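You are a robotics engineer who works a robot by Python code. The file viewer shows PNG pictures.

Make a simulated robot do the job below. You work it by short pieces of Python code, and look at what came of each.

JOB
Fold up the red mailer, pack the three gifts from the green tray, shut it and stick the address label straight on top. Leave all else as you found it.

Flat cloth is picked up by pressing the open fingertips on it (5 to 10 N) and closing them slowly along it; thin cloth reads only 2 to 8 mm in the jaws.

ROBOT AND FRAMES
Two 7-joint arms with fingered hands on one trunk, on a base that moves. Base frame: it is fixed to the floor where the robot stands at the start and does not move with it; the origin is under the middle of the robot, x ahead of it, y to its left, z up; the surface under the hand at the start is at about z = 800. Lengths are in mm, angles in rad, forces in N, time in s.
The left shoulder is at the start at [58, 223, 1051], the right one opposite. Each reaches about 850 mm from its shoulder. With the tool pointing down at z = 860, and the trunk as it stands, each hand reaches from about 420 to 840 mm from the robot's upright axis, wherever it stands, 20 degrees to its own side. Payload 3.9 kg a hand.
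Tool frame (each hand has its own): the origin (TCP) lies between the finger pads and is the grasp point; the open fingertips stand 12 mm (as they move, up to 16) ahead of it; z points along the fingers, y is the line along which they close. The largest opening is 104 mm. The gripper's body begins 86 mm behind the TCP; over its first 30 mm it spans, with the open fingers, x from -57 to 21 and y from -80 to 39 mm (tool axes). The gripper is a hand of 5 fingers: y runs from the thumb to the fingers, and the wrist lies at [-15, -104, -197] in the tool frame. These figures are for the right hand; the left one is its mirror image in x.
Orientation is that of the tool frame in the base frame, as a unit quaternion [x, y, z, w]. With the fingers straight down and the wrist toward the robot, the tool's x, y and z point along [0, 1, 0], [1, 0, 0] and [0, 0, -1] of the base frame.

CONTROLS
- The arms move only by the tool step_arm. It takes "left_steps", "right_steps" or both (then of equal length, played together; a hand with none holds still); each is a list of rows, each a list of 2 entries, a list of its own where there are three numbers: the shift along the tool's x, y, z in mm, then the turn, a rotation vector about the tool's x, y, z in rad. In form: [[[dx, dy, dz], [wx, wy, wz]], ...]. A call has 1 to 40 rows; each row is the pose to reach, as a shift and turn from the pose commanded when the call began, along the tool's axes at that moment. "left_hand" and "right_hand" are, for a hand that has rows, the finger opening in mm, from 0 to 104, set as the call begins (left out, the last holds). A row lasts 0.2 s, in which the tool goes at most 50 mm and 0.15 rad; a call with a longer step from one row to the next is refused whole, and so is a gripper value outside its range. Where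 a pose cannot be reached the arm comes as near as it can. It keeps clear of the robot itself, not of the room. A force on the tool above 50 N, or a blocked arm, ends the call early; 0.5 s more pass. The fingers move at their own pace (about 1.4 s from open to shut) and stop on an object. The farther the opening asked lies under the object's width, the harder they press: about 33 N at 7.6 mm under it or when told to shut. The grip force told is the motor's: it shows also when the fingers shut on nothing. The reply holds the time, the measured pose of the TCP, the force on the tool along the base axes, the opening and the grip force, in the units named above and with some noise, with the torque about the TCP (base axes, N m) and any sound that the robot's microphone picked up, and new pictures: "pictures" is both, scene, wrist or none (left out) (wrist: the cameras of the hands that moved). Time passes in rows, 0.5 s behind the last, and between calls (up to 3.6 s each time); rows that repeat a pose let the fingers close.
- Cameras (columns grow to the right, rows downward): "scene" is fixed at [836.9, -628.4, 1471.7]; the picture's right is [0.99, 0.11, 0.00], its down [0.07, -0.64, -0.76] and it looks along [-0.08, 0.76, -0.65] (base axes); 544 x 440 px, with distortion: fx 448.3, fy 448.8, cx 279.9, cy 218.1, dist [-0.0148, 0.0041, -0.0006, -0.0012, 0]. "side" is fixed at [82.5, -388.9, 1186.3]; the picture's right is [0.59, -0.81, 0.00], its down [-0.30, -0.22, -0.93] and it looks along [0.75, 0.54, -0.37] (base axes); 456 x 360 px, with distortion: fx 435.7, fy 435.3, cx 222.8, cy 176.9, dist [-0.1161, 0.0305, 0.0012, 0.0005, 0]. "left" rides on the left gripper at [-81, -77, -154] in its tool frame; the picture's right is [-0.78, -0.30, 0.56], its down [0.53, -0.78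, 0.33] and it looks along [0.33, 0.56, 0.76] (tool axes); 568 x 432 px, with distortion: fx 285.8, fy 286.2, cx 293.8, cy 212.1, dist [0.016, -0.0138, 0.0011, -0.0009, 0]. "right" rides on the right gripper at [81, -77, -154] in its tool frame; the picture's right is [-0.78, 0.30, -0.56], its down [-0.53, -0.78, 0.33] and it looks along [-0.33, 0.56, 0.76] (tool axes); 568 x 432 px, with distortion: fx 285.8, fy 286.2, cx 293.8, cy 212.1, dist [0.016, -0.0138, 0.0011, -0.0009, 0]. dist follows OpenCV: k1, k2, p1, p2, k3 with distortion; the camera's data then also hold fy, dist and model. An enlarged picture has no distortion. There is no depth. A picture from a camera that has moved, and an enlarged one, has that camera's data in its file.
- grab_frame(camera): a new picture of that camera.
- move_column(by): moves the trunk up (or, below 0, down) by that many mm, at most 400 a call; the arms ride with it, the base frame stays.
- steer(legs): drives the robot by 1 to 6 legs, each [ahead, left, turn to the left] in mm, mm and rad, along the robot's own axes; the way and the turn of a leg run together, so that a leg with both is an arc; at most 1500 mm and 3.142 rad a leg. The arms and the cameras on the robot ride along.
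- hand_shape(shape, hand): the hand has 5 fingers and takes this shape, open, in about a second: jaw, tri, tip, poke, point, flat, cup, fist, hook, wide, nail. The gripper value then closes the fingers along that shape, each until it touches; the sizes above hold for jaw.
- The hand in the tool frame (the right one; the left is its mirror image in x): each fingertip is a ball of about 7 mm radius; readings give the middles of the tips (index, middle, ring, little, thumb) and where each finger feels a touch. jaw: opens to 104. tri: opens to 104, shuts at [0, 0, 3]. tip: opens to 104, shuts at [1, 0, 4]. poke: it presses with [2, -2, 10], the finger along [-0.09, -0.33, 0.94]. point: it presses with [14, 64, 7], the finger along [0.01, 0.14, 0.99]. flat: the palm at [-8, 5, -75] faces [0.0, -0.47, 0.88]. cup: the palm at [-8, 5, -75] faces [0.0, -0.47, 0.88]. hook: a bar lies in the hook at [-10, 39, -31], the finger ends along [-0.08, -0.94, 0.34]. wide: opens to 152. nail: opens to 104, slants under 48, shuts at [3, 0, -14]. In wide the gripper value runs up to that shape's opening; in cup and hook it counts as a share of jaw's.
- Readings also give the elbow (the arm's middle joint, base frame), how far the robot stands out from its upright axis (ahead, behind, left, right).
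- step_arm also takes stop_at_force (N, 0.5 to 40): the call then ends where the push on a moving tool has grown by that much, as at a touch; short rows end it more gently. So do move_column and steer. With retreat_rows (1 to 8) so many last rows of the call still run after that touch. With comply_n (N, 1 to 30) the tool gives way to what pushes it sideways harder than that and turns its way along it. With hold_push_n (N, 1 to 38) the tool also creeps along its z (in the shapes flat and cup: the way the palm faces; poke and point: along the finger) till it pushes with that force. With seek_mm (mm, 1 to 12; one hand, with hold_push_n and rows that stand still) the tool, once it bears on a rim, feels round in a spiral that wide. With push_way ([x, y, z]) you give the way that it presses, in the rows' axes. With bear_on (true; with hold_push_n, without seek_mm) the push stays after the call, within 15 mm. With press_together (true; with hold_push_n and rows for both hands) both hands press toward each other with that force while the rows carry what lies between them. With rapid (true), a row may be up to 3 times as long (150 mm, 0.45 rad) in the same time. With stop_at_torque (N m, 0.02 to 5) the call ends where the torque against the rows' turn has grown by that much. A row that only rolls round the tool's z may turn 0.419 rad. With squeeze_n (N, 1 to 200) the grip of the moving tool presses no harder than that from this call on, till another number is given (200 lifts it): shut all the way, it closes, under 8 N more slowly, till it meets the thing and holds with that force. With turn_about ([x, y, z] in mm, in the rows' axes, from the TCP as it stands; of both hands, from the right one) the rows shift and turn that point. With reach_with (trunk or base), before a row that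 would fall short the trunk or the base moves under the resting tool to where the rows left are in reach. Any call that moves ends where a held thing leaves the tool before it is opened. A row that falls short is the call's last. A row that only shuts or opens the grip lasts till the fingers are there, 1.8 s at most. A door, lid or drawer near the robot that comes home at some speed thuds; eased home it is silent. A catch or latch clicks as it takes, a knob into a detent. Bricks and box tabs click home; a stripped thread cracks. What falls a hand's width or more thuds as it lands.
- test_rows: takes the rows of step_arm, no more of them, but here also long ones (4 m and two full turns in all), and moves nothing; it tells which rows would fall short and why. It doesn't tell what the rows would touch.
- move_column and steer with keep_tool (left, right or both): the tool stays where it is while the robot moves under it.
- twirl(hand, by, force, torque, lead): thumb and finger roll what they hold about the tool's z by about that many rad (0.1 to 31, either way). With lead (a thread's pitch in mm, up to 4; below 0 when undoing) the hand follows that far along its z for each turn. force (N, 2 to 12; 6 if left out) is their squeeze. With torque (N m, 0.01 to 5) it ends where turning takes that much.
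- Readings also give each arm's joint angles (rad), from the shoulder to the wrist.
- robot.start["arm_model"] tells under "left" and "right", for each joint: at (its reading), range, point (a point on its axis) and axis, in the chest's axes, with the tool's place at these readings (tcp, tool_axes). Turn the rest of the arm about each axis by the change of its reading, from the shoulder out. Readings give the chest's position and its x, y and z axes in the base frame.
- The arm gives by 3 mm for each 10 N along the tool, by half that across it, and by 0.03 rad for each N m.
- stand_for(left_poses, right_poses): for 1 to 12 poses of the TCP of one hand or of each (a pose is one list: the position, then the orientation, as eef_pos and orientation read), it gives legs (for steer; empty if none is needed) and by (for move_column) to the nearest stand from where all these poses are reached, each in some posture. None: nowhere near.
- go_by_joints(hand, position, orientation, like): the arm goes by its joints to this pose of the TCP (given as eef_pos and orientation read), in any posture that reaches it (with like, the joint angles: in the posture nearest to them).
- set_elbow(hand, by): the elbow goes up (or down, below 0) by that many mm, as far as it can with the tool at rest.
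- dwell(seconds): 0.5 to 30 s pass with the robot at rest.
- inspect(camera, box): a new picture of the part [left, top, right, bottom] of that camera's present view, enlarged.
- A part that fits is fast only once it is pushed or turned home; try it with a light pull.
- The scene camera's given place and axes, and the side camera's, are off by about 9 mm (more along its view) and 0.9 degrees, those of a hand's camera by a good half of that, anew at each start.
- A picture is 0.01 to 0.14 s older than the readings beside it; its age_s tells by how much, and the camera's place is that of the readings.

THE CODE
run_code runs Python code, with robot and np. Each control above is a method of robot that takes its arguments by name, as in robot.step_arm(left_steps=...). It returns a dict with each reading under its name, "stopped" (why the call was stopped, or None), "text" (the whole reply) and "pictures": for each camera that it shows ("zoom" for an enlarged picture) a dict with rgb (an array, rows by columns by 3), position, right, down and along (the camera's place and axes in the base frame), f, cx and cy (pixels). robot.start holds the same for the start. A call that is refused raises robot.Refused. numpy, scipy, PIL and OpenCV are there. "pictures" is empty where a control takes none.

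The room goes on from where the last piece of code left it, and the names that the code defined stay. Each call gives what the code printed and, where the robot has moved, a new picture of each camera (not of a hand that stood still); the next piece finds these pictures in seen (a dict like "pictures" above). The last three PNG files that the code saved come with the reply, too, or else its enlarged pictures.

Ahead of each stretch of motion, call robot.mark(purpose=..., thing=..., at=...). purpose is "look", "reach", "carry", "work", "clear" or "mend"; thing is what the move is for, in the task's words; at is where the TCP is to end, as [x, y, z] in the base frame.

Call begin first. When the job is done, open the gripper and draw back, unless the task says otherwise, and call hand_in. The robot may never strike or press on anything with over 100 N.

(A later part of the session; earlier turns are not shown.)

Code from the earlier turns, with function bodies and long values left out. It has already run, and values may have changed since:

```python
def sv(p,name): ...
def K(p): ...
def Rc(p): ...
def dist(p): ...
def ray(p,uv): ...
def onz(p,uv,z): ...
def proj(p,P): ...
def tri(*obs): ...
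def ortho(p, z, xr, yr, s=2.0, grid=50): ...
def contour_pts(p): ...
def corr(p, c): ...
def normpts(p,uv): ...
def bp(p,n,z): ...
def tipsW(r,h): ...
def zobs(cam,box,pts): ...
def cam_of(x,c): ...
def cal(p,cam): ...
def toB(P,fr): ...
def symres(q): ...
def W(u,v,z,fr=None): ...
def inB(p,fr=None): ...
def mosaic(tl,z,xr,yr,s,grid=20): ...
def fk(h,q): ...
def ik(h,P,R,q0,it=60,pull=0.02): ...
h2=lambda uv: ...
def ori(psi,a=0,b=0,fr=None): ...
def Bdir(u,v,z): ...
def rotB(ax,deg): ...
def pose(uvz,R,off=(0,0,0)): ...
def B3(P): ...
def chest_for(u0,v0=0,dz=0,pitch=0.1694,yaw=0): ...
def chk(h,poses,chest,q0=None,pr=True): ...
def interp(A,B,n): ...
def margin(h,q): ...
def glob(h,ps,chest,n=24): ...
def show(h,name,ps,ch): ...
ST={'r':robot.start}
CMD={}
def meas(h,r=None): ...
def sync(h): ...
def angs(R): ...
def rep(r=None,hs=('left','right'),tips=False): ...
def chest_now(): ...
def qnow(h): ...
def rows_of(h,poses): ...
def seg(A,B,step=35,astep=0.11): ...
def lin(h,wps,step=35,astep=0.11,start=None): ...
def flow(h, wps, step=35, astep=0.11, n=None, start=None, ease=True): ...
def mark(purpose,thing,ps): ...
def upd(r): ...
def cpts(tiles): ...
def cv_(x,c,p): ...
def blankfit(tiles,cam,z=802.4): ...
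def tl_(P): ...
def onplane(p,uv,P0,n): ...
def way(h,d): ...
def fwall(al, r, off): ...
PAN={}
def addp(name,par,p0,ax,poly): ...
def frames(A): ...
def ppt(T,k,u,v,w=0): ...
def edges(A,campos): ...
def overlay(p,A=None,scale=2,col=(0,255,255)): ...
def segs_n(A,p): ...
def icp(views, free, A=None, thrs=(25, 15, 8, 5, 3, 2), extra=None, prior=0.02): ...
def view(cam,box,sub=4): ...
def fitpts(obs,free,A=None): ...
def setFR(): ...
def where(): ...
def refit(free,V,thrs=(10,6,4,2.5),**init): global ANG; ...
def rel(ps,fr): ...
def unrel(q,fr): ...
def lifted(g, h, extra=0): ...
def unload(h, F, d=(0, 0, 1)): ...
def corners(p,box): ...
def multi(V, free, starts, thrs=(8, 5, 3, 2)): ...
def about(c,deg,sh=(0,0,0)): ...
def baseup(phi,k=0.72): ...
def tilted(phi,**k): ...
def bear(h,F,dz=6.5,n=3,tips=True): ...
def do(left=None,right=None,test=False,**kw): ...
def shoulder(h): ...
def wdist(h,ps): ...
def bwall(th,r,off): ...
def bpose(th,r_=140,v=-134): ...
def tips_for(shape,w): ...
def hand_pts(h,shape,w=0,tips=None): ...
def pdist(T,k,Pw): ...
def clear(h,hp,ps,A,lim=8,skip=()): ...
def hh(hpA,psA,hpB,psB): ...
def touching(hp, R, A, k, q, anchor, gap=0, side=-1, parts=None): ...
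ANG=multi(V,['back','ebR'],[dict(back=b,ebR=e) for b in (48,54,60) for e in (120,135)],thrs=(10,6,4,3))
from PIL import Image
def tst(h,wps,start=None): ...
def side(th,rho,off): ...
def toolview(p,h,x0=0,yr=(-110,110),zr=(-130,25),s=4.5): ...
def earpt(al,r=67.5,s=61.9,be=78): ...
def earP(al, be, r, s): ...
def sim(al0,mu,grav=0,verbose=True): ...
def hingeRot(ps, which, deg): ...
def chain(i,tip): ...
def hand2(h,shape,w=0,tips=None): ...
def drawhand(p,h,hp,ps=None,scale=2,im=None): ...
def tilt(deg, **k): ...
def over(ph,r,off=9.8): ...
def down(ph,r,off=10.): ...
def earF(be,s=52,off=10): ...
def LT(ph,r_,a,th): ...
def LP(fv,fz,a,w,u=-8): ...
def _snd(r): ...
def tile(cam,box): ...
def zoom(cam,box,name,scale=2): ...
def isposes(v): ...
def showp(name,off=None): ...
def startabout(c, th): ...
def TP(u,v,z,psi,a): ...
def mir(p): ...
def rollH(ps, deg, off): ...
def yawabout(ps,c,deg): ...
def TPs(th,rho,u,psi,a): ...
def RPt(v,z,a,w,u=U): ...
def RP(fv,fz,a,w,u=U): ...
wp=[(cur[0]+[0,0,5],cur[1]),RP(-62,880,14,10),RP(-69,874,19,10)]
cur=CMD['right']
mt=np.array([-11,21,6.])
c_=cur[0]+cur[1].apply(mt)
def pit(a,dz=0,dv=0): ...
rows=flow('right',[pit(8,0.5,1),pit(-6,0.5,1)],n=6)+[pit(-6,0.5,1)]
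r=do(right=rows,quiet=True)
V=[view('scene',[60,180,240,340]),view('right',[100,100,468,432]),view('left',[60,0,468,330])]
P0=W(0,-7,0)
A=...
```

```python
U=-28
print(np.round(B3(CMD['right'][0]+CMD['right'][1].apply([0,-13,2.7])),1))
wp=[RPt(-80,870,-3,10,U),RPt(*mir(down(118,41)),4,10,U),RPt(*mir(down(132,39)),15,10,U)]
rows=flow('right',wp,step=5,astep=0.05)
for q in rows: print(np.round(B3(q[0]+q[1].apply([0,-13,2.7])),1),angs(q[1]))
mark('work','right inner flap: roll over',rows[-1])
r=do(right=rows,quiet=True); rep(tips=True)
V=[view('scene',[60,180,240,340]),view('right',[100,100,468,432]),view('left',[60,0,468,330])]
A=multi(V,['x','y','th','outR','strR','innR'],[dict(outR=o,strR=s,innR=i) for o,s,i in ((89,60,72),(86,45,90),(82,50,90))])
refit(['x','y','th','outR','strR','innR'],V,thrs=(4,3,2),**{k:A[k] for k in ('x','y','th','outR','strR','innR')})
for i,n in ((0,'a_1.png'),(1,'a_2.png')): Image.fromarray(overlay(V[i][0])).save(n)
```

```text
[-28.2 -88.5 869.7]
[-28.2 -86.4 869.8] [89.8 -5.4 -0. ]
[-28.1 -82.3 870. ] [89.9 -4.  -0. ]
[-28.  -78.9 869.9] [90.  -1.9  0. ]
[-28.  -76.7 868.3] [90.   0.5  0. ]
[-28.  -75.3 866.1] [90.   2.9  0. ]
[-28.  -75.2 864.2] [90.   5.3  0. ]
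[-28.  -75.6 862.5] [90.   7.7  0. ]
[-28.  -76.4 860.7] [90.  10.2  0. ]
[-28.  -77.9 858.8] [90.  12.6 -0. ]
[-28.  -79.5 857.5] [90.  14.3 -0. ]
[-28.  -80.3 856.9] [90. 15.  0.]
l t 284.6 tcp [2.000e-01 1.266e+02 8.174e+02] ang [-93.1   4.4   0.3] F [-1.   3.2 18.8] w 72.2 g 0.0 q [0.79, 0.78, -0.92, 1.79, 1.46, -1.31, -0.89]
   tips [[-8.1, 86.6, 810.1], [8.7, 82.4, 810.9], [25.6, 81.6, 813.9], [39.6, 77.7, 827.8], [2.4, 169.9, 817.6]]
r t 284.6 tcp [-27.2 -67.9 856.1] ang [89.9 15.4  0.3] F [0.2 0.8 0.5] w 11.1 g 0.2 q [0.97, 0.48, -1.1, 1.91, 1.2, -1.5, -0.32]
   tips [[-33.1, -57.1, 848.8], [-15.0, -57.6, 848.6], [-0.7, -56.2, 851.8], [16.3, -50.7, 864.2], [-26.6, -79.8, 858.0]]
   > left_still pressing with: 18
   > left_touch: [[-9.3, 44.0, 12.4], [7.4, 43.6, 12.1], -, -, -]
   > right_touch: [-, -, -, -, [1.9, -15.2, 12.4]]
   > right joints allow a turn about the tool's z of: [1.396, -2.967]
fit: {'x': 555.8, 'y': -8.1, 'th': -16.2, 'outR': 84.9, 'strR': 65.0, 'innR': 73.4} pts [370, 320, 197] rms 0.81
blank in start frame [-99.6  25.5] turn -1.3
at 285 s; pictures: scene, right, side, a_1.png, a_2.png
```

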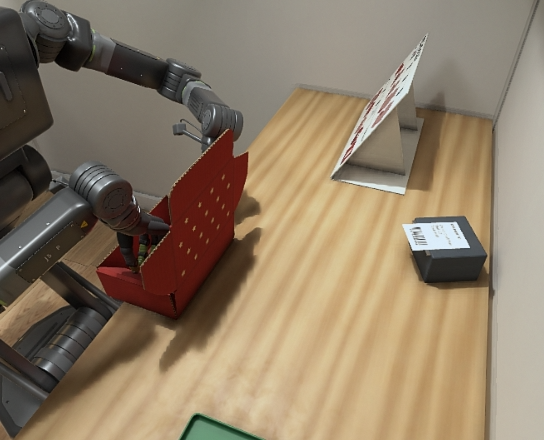

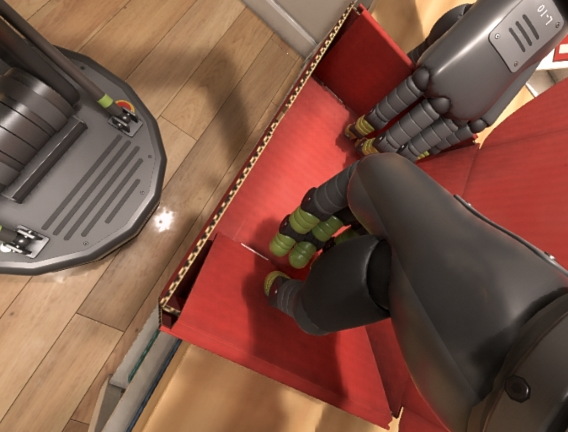

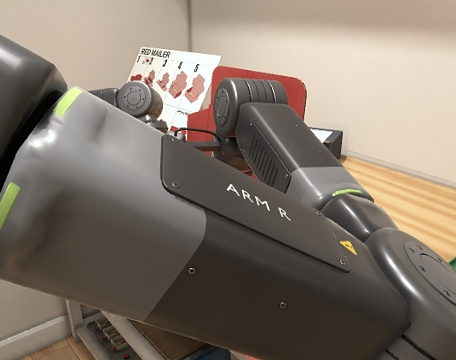

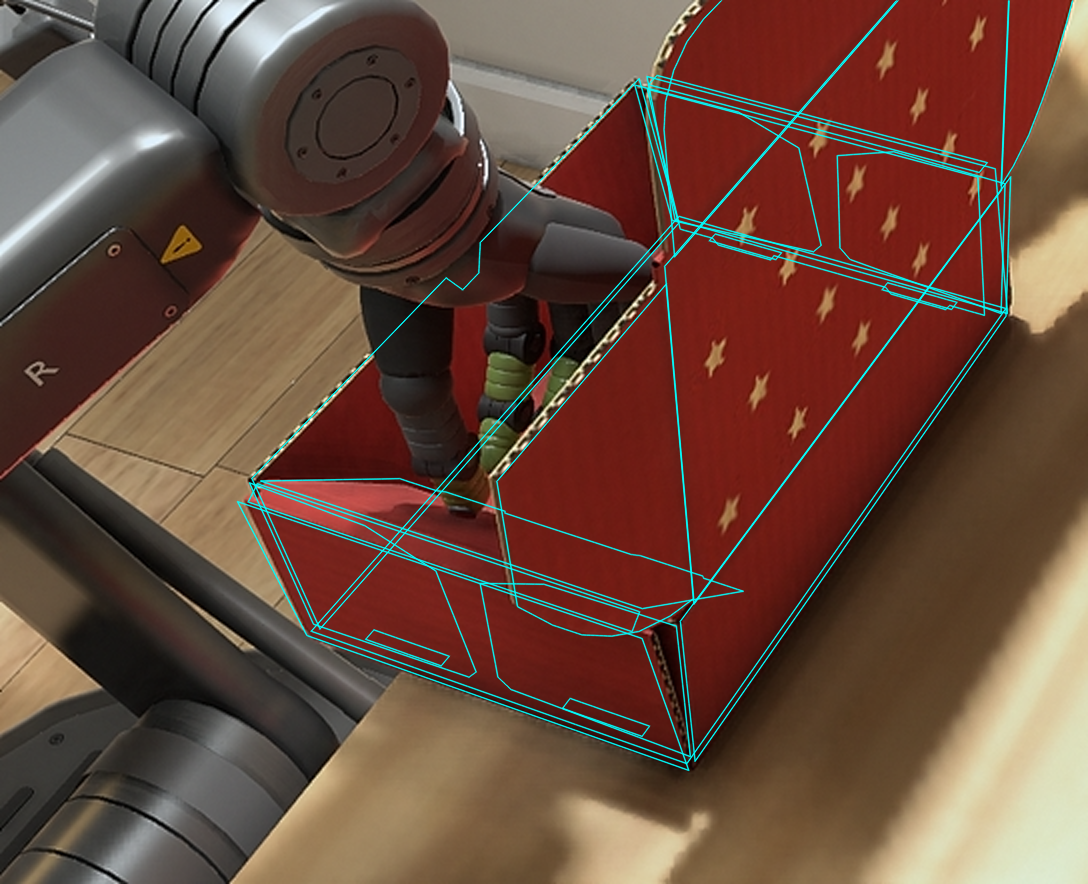

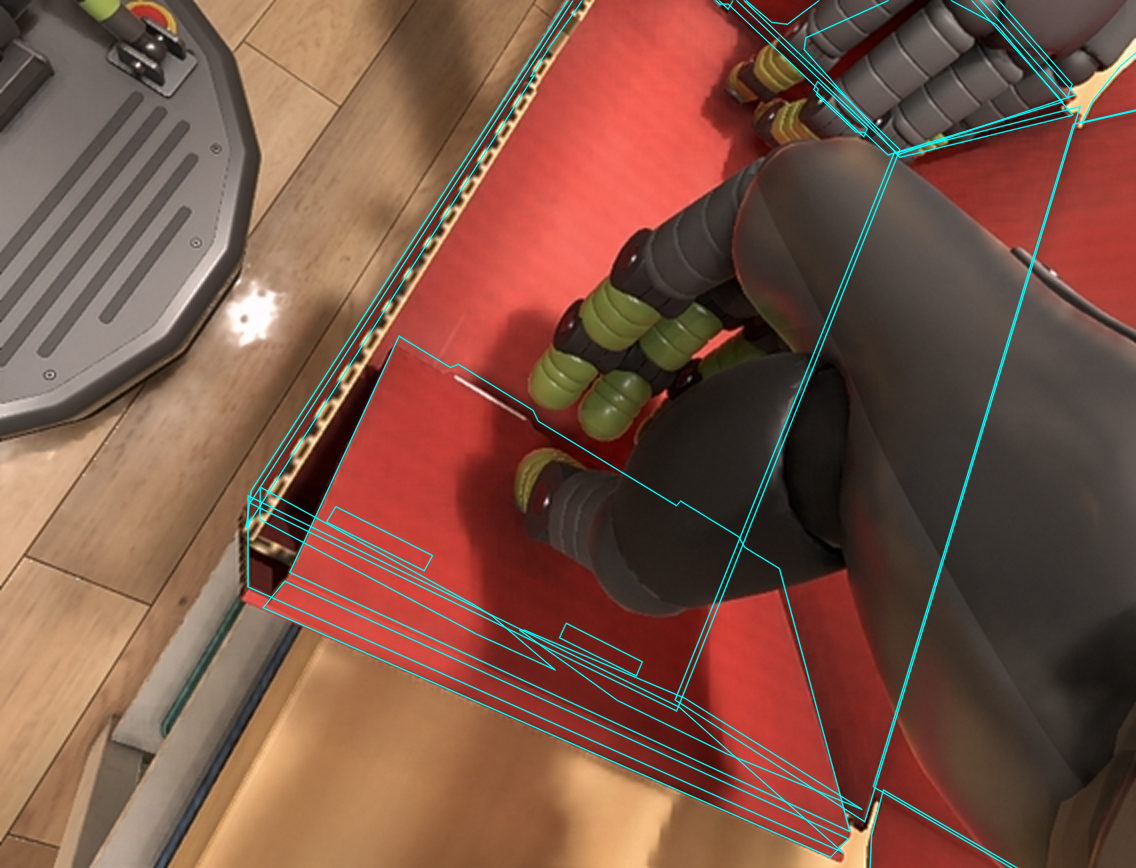

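```python
U=-26
wp=[RP(-64,853,25,10,U),RP(-71.5,859,35,10,U)]
rows=flow('right',wp,step=6,astep=0.06)
mark('work','right inner flap: roll over',rows[-1])
r=do(right=rows,quiet=True); rep(hs=['right'],tips=True)
if not r['stopped']:
    rows=[RP(-71.5,859,35,w_,U) for w_ in (34,54,62,62)]
    r=do(right=rows,right_hand=62,quiet=True); rep(hs=['right'],tips=True)
z1=zoom('scene',[60,180,240,340],'a_1.png'); z2=zoom('right',[100,150,400,420],'a_2.png'); z3=zoom('left',[60,0,360,200],'a_3.png')
```

```text
r t 287.6 tcp [-26.1 -82.4 869. ] ang [90.1 35.1 -0.1] F [0.6 1.4 1.4] w 11.1 g 0.0 q [1.14, 0.34, -1.26, 1.82, 1.17, -1.77, -0.19]
   tips [[-32.0, -74.8, 858.5], [-13.9, -75.1, 858.6], [0.4, -72.6, 861.1], [17.2, -63.1, 871.1], [-26.4, -94.4, 873.8]]
   > left_still pressing with: 18
   > left_touch: [[-8.6, 46.6, 11.7], [7.9, 44.4, 12.7], -, -, -]
   > right_touch: [[10.3, 12.9, 11.8], [-6.8, 9.7, 12.2], -, -, -]
   > right joints allow a turn about the tool's z of: [2.793, -2.269]
r t 289.0 tcp [ -27.2 -102.8  884.5] ang [90.2 35.1 -0. ] F [-0.4  1.4  1. ] w 61.9 g 0.0 q [1.2, 0.41, -1.28, 1.87, 1.24, -1.75, -0.18]
   tips [[-33.2, -73.2, 858.8], [-16.1, -73.5, 858.9], [-0.2, -71.8, 862.0], [16.0, -63.7, 871.0], [-26.9, -136.4, 905.2]]
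   > left_still pressing with: 18
   > left_touch: [[-10.2, 47.5, 10.8], [6.9, 44.0, 12.1], -, -, -]
   > right_touch: [[9.1, 41.5, 11.7], [-7.5, 38.2, 12.5], -, -, -]
   > right joints allow a turn about the tool's z of: [2.967, -2.793]
at 289 s; pictures: scene, right, side, a_1.png, a_2.png, a_3.png
```

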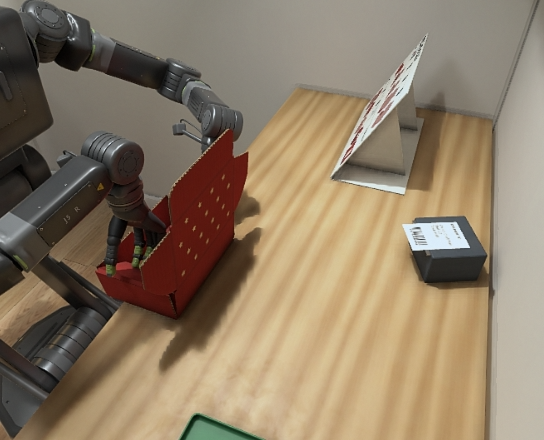

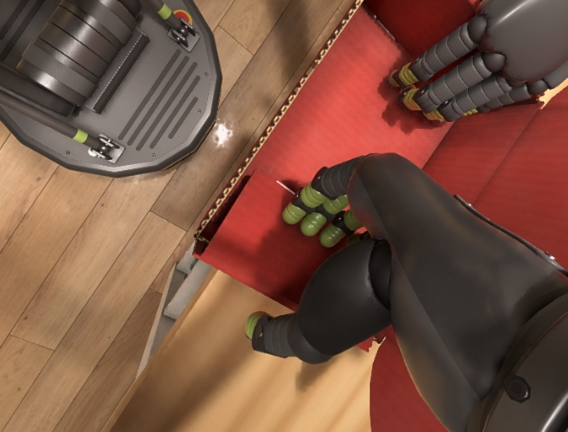

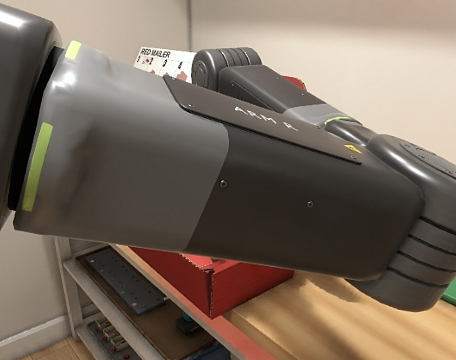

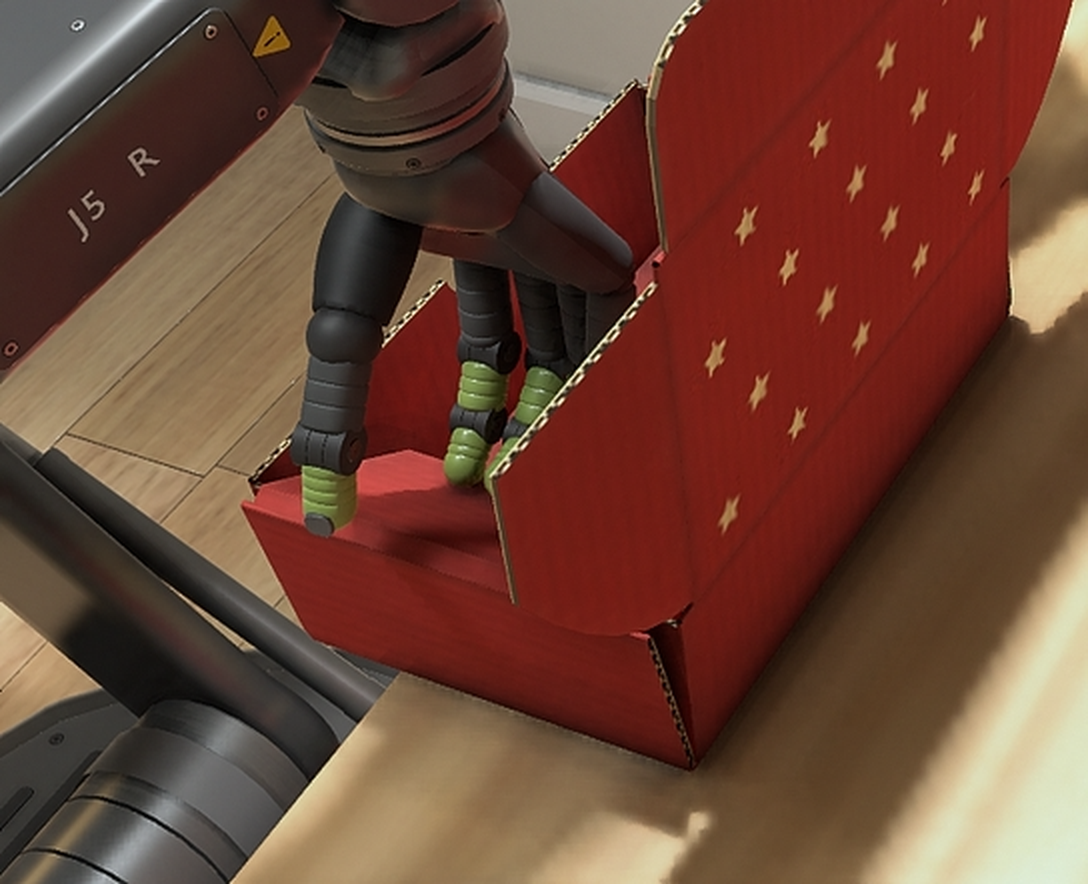

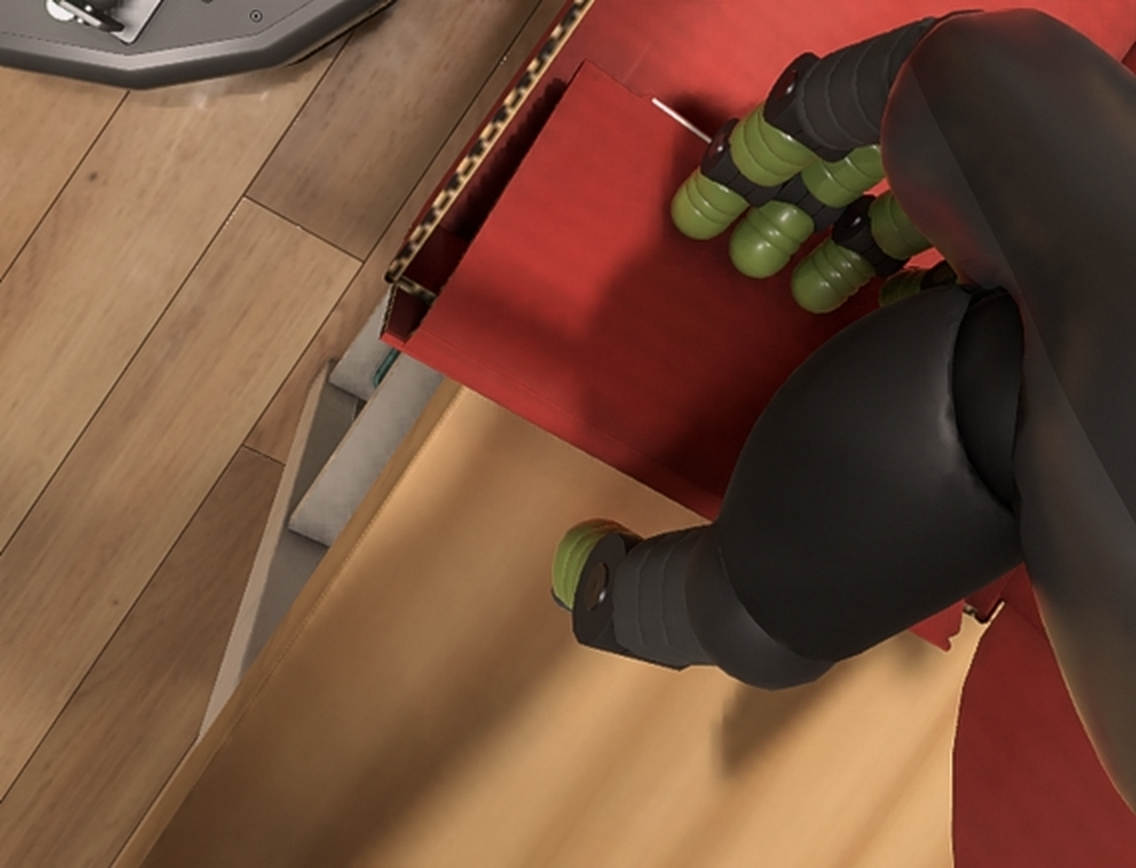

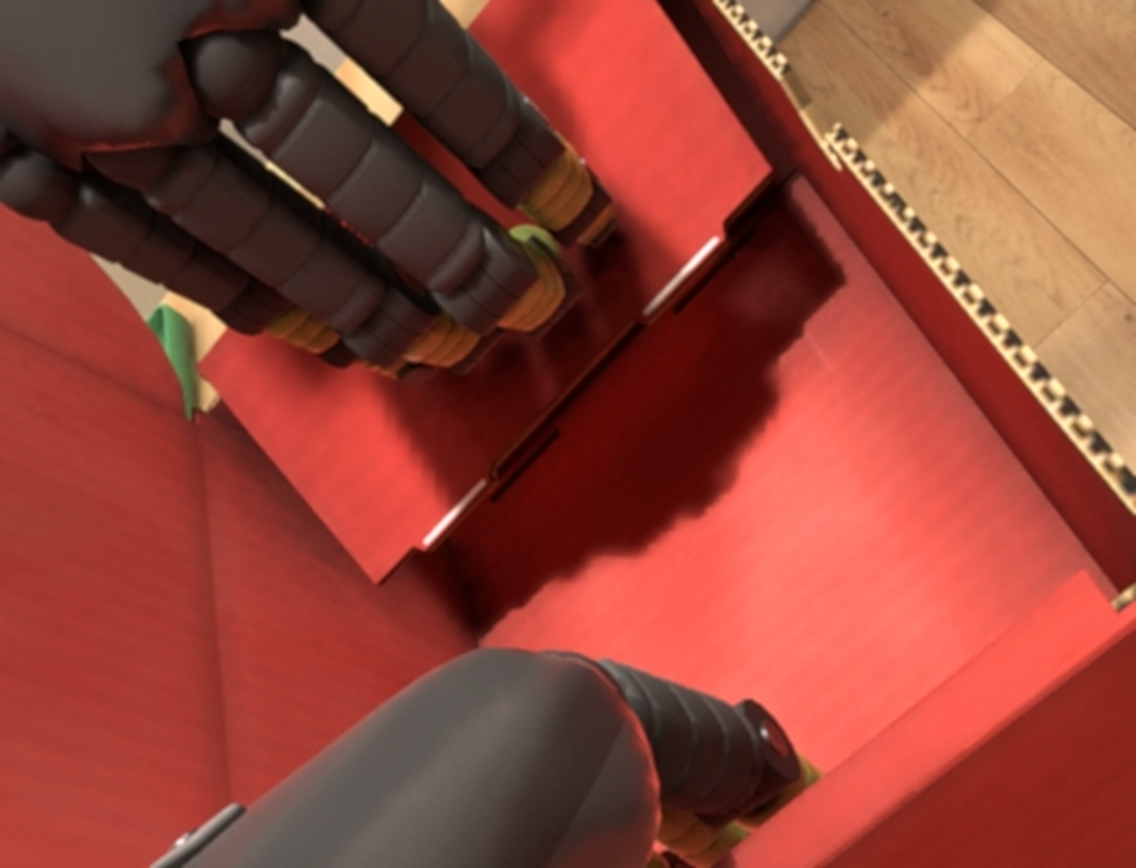

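```python
wp=[RP(-70.5,852,19,62,U),RP(-72,841,7,62,U+3),RP(-77,829,1,62,U+6)]
rows=flow('right',wp,step=9,astep=0.07)
hp62=hand2('right','jaw',62)
for q in rows: print(np.round(B3(q[0])),angs(q[1]),np.round(B3(q[0]+q[1].apply([0,-39,2.7]))),clear('right',hp62,q,ANG,lim=6,skip=('innR',)))
mark('work','right side flap: tabs into slots',rows[-1])
r=do(right=rows,quiet=True); rep(hs=['right'],tips=True)
if not r['stopped']:
    r=do(right=[CMD['right']]*14,right_hand=0,squeeze_n=32,quiet=True); rep(hs=['right'],tips=True)
z1=zoom('scene',[60,180,240,340],'a_1.png'); z2=zoom('right',[100,150,400,420],'a_2.png'); z3=zoom('left',[60,0,360,200],'a_3.png')
```

```text
[ -26. -101.  883.] [90.  33.1  0. ] [ -26. -135.  902.] []
[ -26. -102.  880.] [90.  29.4 -0. ] [ -26. -137.  897.] []
[ -26. -103.  876.] [90.  25.6 -0. ] [ -26. -140.  890.] []
[ -26. -104.  872.] [90.  21.9  0. ] [ -26. -142.  884.] []
[ -26. -106.  867.] [90.  18.1  0. ] [ -26. -144.  877.] ['outR-thumb 5(-26,-203,out)', 'strR-thumb 5(-26,-187,out)']
[ -25. -107.  862.] [90.  14.3 -0. ] [ -25. -145.  869.] ['outR-thumb 4(-26,-201,out)', 'strR-thumb 4(-26,-186,out)']
[ -24. -108.  856.] [90.  10.6  0. ] [ -24. -147.  861.] ['outR-thumb 4(-27,-204,out)', 'strR-thumb 4(-26,-184,out)']
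[ -23. -110.  849.] [90.   6.8  0. ] [ -23. -149.  851.] ['outR-thumb 5(-26,-202,out)', 'strR-thumb 5(-26,-185,out)']
[ -21. -112.  842.] [90.   3.7  0. ] [ -21. -151.  841.] []
[ -20. -114.  836.] [90.   1.8  0. ] [ -20. -153.  835.] []
[ -20. -115.  834.] [90.  1.  0.] [ -20. -154.  832.] []
r t 291.7 tcp [ -21.4 -119.   833.6] ang [90.1  1.2  0.1] F [-0.6  1.   0.4] w 61.3 g 0.0 q [0.86, 0.77, -1.06, 1.94, 1.41, -1.16, -0.6]
   tips [[-27.6, -81.3, 829.7], [-10.5, -81.2, 827.9], [5.6, -80.7, 832.2], [22.0, -79.1, 844.1], [-21.1, -158.5, 832.0]]
   > left_still pressing with: 18
   > left_touch: [[-10.2, 47.4, 11.3], [7.7, 42.8, 12.4], -, -, -]
   > right_touch: [[5.3, 33.2, 6.9], [-11.5, 33.2, 7.6], -, -, -]
   > right joints allow a turn about the tool's z of: [1.92, -2.967]
r t 299.3 tcp [ -21.2 -119.3  833.1] ang [89.9  1.3  0. ] F [ 0.8  1.7 -0.4] w 39.0 g 4.9 q [0.86, 0.77, -1.07, 1.94, 1.4, -1.16, -0.6]
   tips [[-27.1, -87.4, 829.0], [-11.2, -86.6, 829.9], [5.4, -83.2, 831.4], [21.8, -84.9, 844.7], [-22.2, -130.9, 832.1]]
   > left_mean force: [-0.14, 1.76, 17.42]
   > left_still pressing with: 18
   > left_touch: [-, [7.8, 43.6, 12.1], -, -, -]
   > right_mean force: [0.44, 1.59, 0.3]
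   > right_touch: [[6.2, 28.3, 5.5], [-10.9, 26.6, 5.8], -, -, -]
   > right joints allow a turn about the tool's z of: [1.92, -2.967]
at 299 s; pictures: scene, right, side, a_1.png, a_2.png, a_3.png
```

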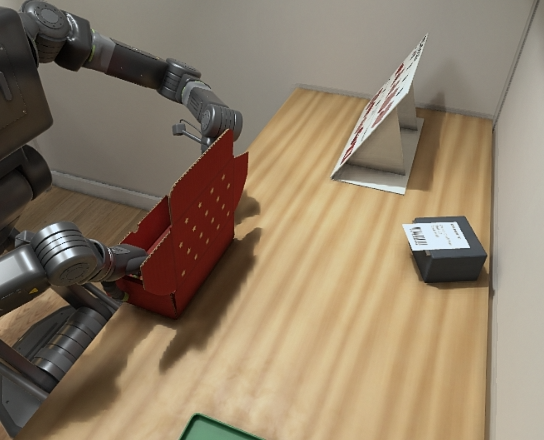

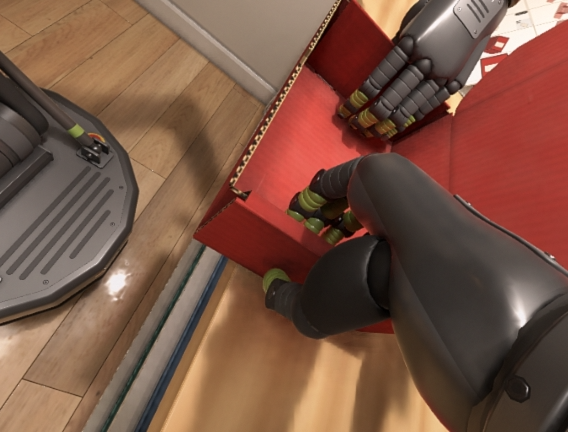

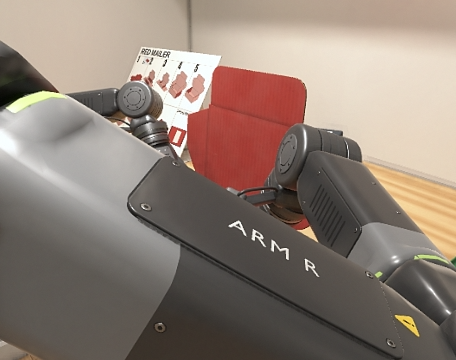

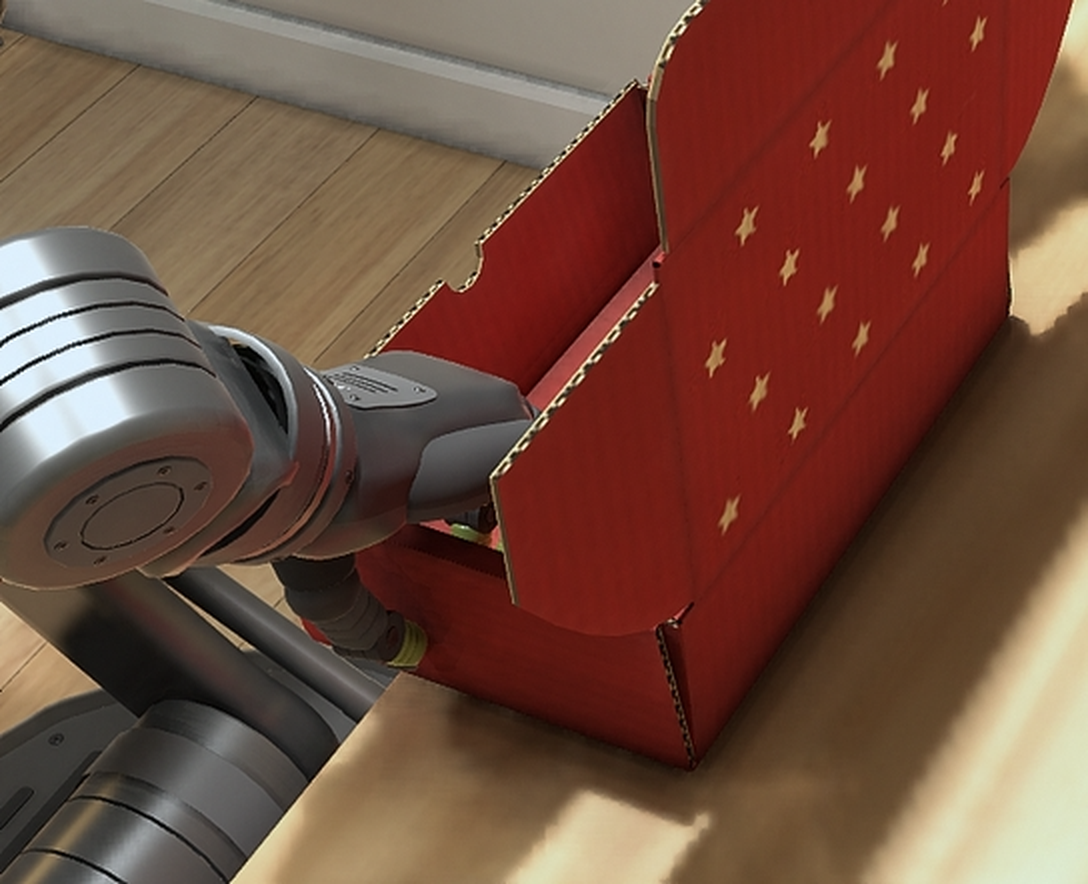

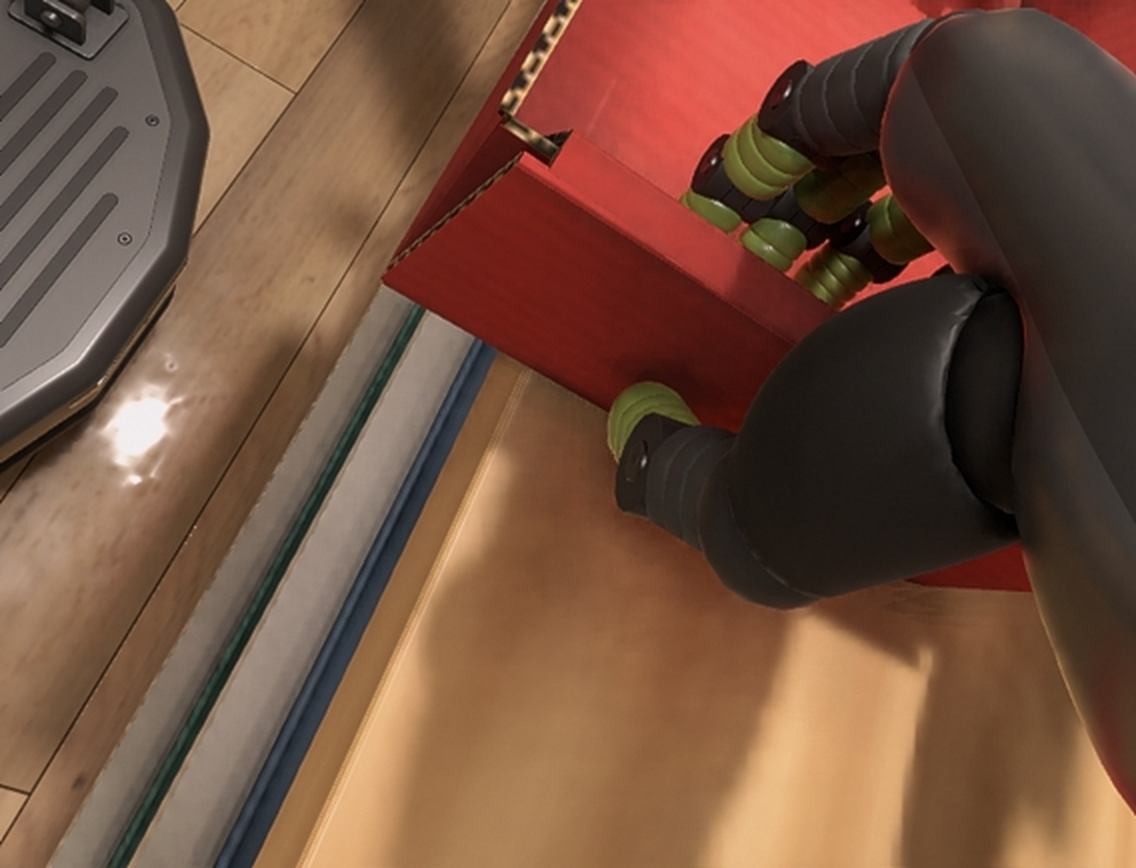

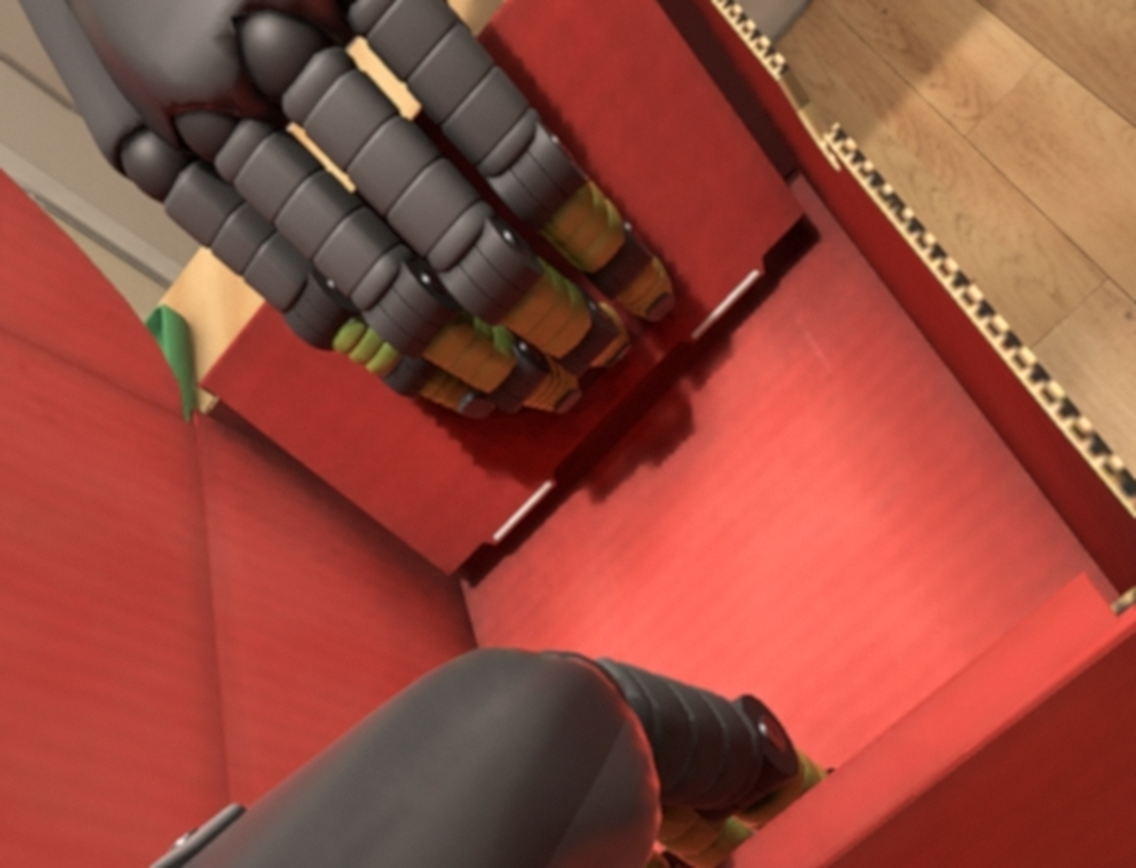

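```python
cur=CMD['right']; tgt=(cur[0]+Bdir(0,-9,-3),cur[1])
rows=[cur]*2+interp(cur,tgt,12)+[tgt]*4
r=do(right=rows,quiet=True); rep(hs=['right'],tips=True)
z3=zoom('left',[130,40,310,170],'a_3.png')
```

```text
STOPPED: stopped in row 7 (right hand): the held thing left the tool; the commanded pose is now the measured one
r t 301.0 tcp [ -20.6 -120.4  832.9] ang [89.9  1.3  0. ] F [ 0.   1.8 -0.1] w 39.0 g 5.1 q [0.86, 0.77, -1.06, 1.93, 1.41, -1.16, -0.6]
   tips [[-26.5, -88.6, 828.8], [-10.6, -87.7, 829.7], [6.0, -84.3, 831.2], [22.4, -86.1, 844.5], [-21.6, -132.1, 831.9]]
   > left_still pressing with: 18
   > left_touch: [-, [8.2, 43.5, 13.0], -, -, -]
   > right_touch: [[6.7, 27.6, 6.3], [-11.3, 27.1, 5.9], -, -, -]
   > right joints allow a turn about the tool's z of: [1.92, -2.967]
   > stopped in row 7 (right hand): the held thing left the tool; the commanded pose is now the measured one
at 301 s; pictures: scene, side, a_3.png
```

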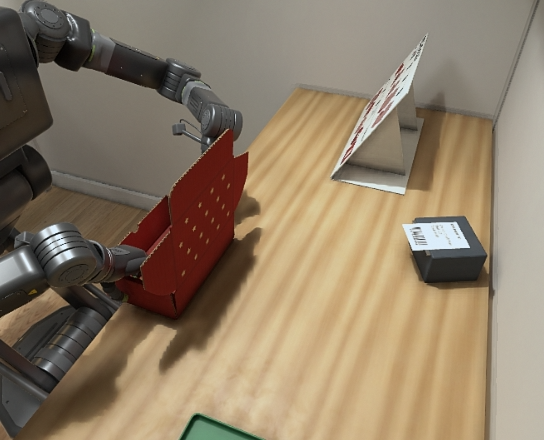

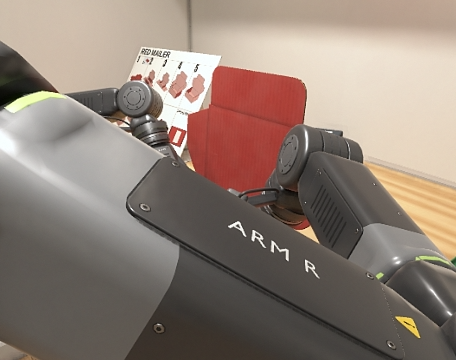

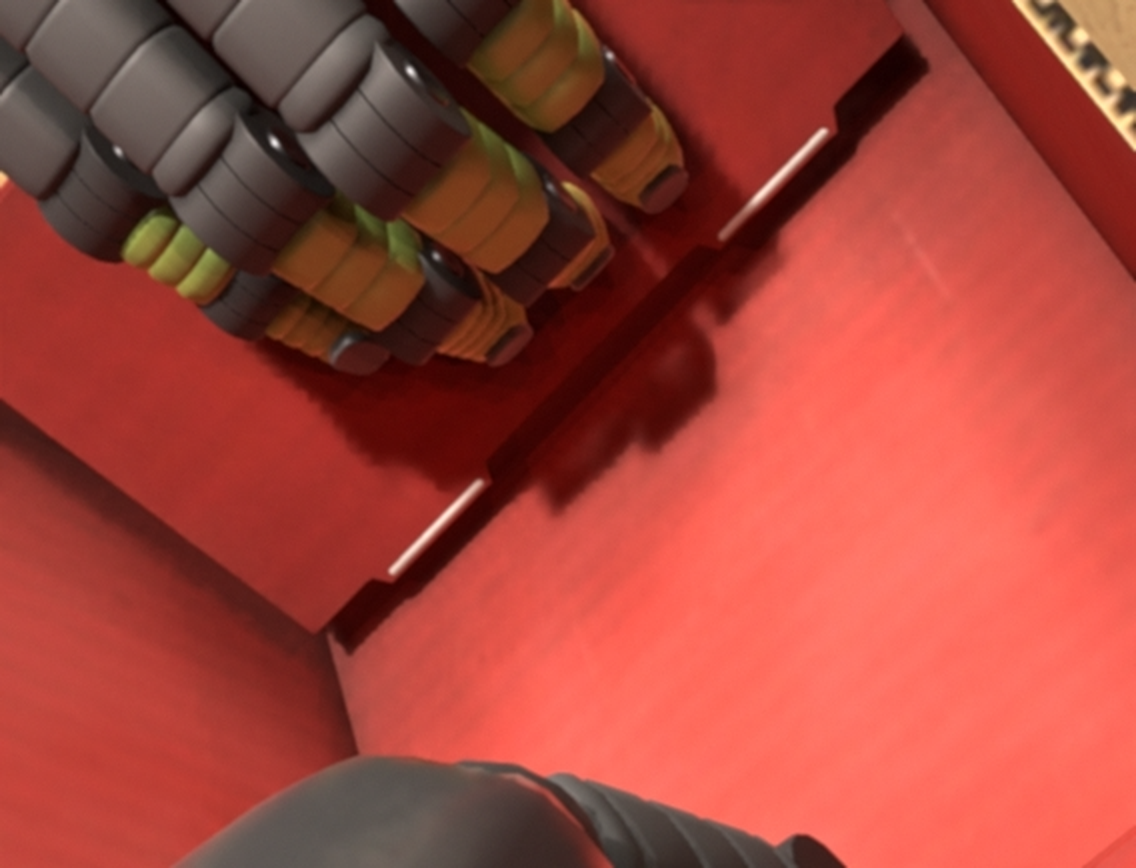

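```python
cur=CMD['right']; tgt=(cur[0]+Bdir(0,4.5,-1),cur[1])
rows=interp(cur,tgt,3)+[tgt]*6
r=do(right=rows,quiet=True); rep(hs=['right'],tips=True)
if not r['stopped'] and r['right_grip_force']>10:
    cur=CMD['right']; tgt=(cur[0]+Bdir(0,-9,-1),cur[1])
    r=do(right=interp(cur,tgt,9)+[tgt]*4,quiet=True); rep(hs=['right'],tips=True)
z3=zoom('left',[130,40,310,170],'a_3.png')
```

```text
r t 305.6 tcp [ -21.5 -121.4  832.3] ang [89.8  1.4  0.1] F [ 0.2 -8.5  1.8] w 26.7 g 19.2 q [0.86, 0.77, -1.07, 1.93, 1.4, -1.16, -0.59]
   tips [[-27.0, -98.9, 829.2], [-12.1, -97.9, 830.2], [6.7, -95.4, 831.2], [22.5, -89.2, 842.9], [-22.8, -128.0, 832.0]]
   > left_mean force: [-0.01, 1.76, 17.44]
   > left_still pressing with: 18
   > left_touch: [-, [8.3, 42.0, 11.8], -, -, -]
   > right_mean force: [-1.3, -3.82, 0.71]
   > right_touch: [[5.8, 17.9, 3.8], [-9.9, 18.0, 4.1], -, -, [0.9, -1.3, 1.2]]
   > right joints allow a turn about the tool's z of: [1.92, -2.967]
r t 308.4 tcp [ -20.7 -126.3  831.9] ang [90.1  1.2  0.2] F [-1.2 -2.4  0.9] w 16.6 g 32.6 q [0.86, 0.78, -1.06, 1.93, 1.42, -1.16, -0.62]
   tips [[-26.4, -108.3, 828.3], [-9.5, -107.4, 829.6], [7.0, -106.9, 831.4], [22.6, -106.2, 843.6], [-21.9, -126.1, 832.0]]
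   > left_mean force: [0.9, 3.52, 17.42]
   > left_still pressing with: 18
   > left_touch: [[-10.6, 46.0, 10.5], [7.6, 43.3, 12.0], -, -, -]
   > right_mean force: [-1.79, -1.58, 0.86]
   > right_touch: [[7.1, 14.3, 2.7], [-10.8, 14.1, 1.4], [-27.6, 14.2, 0.2], [-42.6, 14.3, -11.1], [1.2, 4.7, 0.2]]
   > right joints allow a turn about the tool's z of: [1.92, -2.967]
at 308 s; pictures: scene, right, side, a_3.png
```

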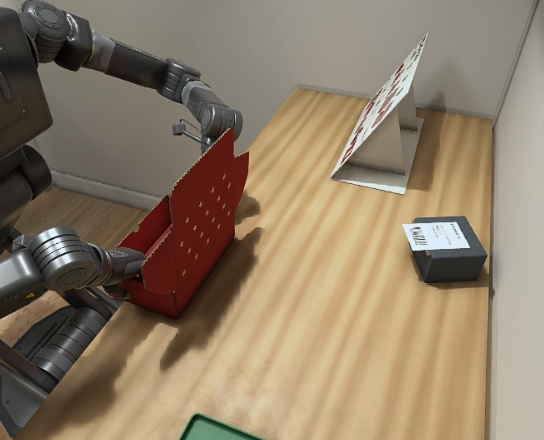

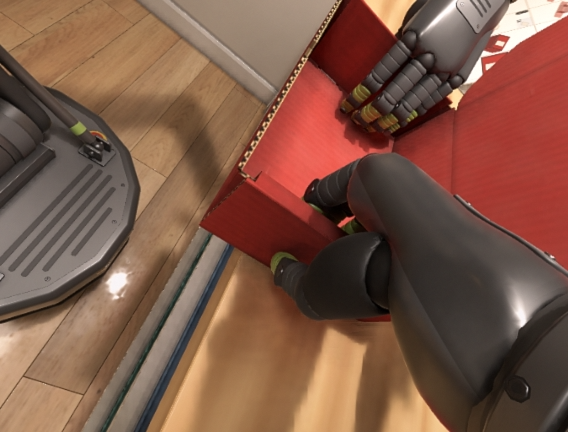

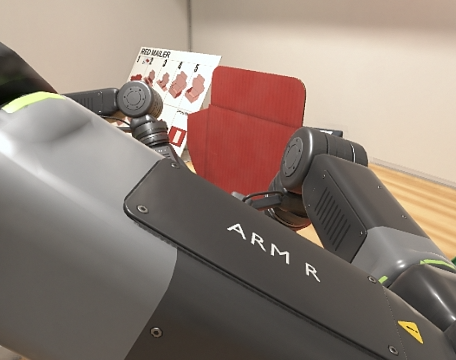

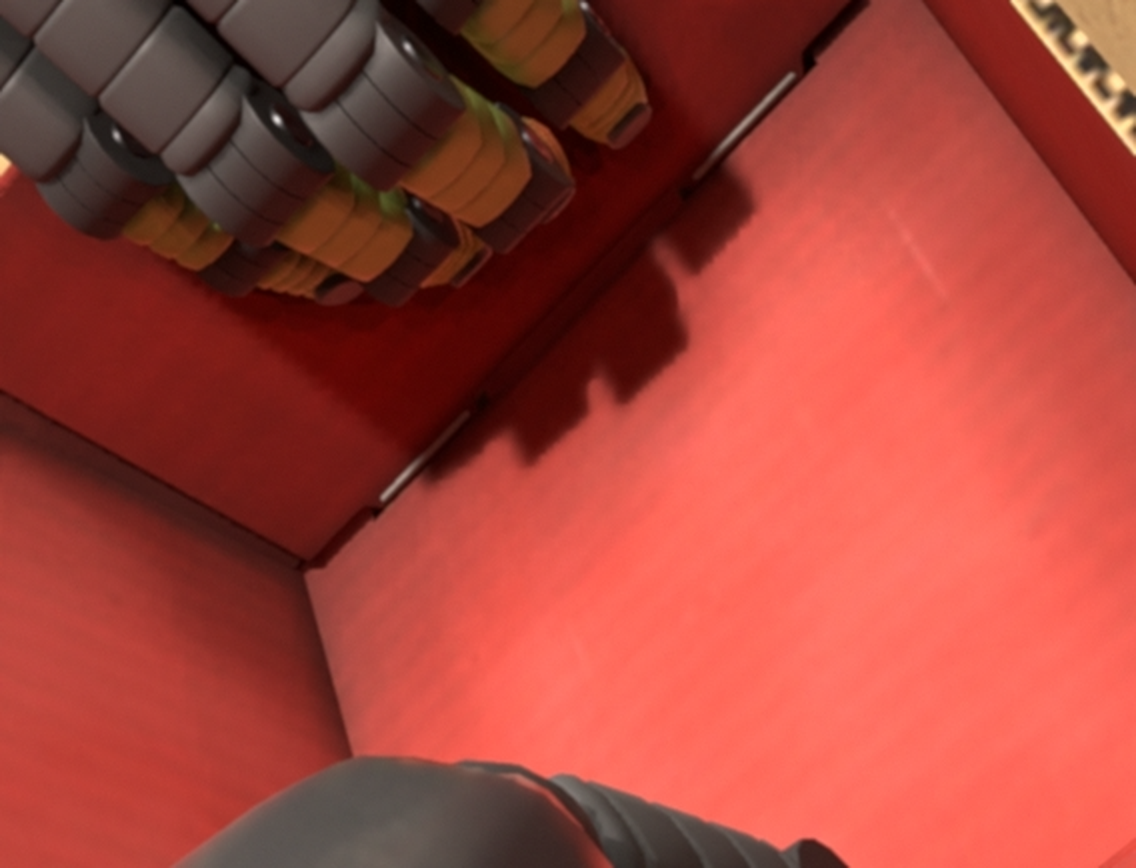

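```python
print([k for k in ST['r'].keys()])
z1=zoom('left',[228,43,268,78],'a_1.png')
z2=zoom('left',[176,92,216,127],'a_2.png')
z3=zoom('right',[335,40,425,150],'a_3.png')
```

```text
['stopped', 'text', 't', 'left_eef_pos', 'left_orientation', 'left_force', 'left_mean force', 'left_still pressing with', 'left_moment', 'left_gripper_width', 'left_grip_force', 'left_shape', 'left_fingertips', 'left_touch', 'left_joint angles', 'left_elbow', 'right_eef_pos', 'right_orientation', 'right_force', 'right_mean force', 'right_moment', 'right_gripper_width', 'right_grip_force', 'right_shape', 'right_fingertips', 'right_touch', 'right_joint angles', 'right_elbow', "right joints allow a turn about the tool's z of", 'trunk travel left (down, up)', 'robot x, y, heading', 'stands out', 'chest position', 'chest axes', 'pictures']
at 308 s; pictures: a_1.png, a_2.png, a_3.png
```

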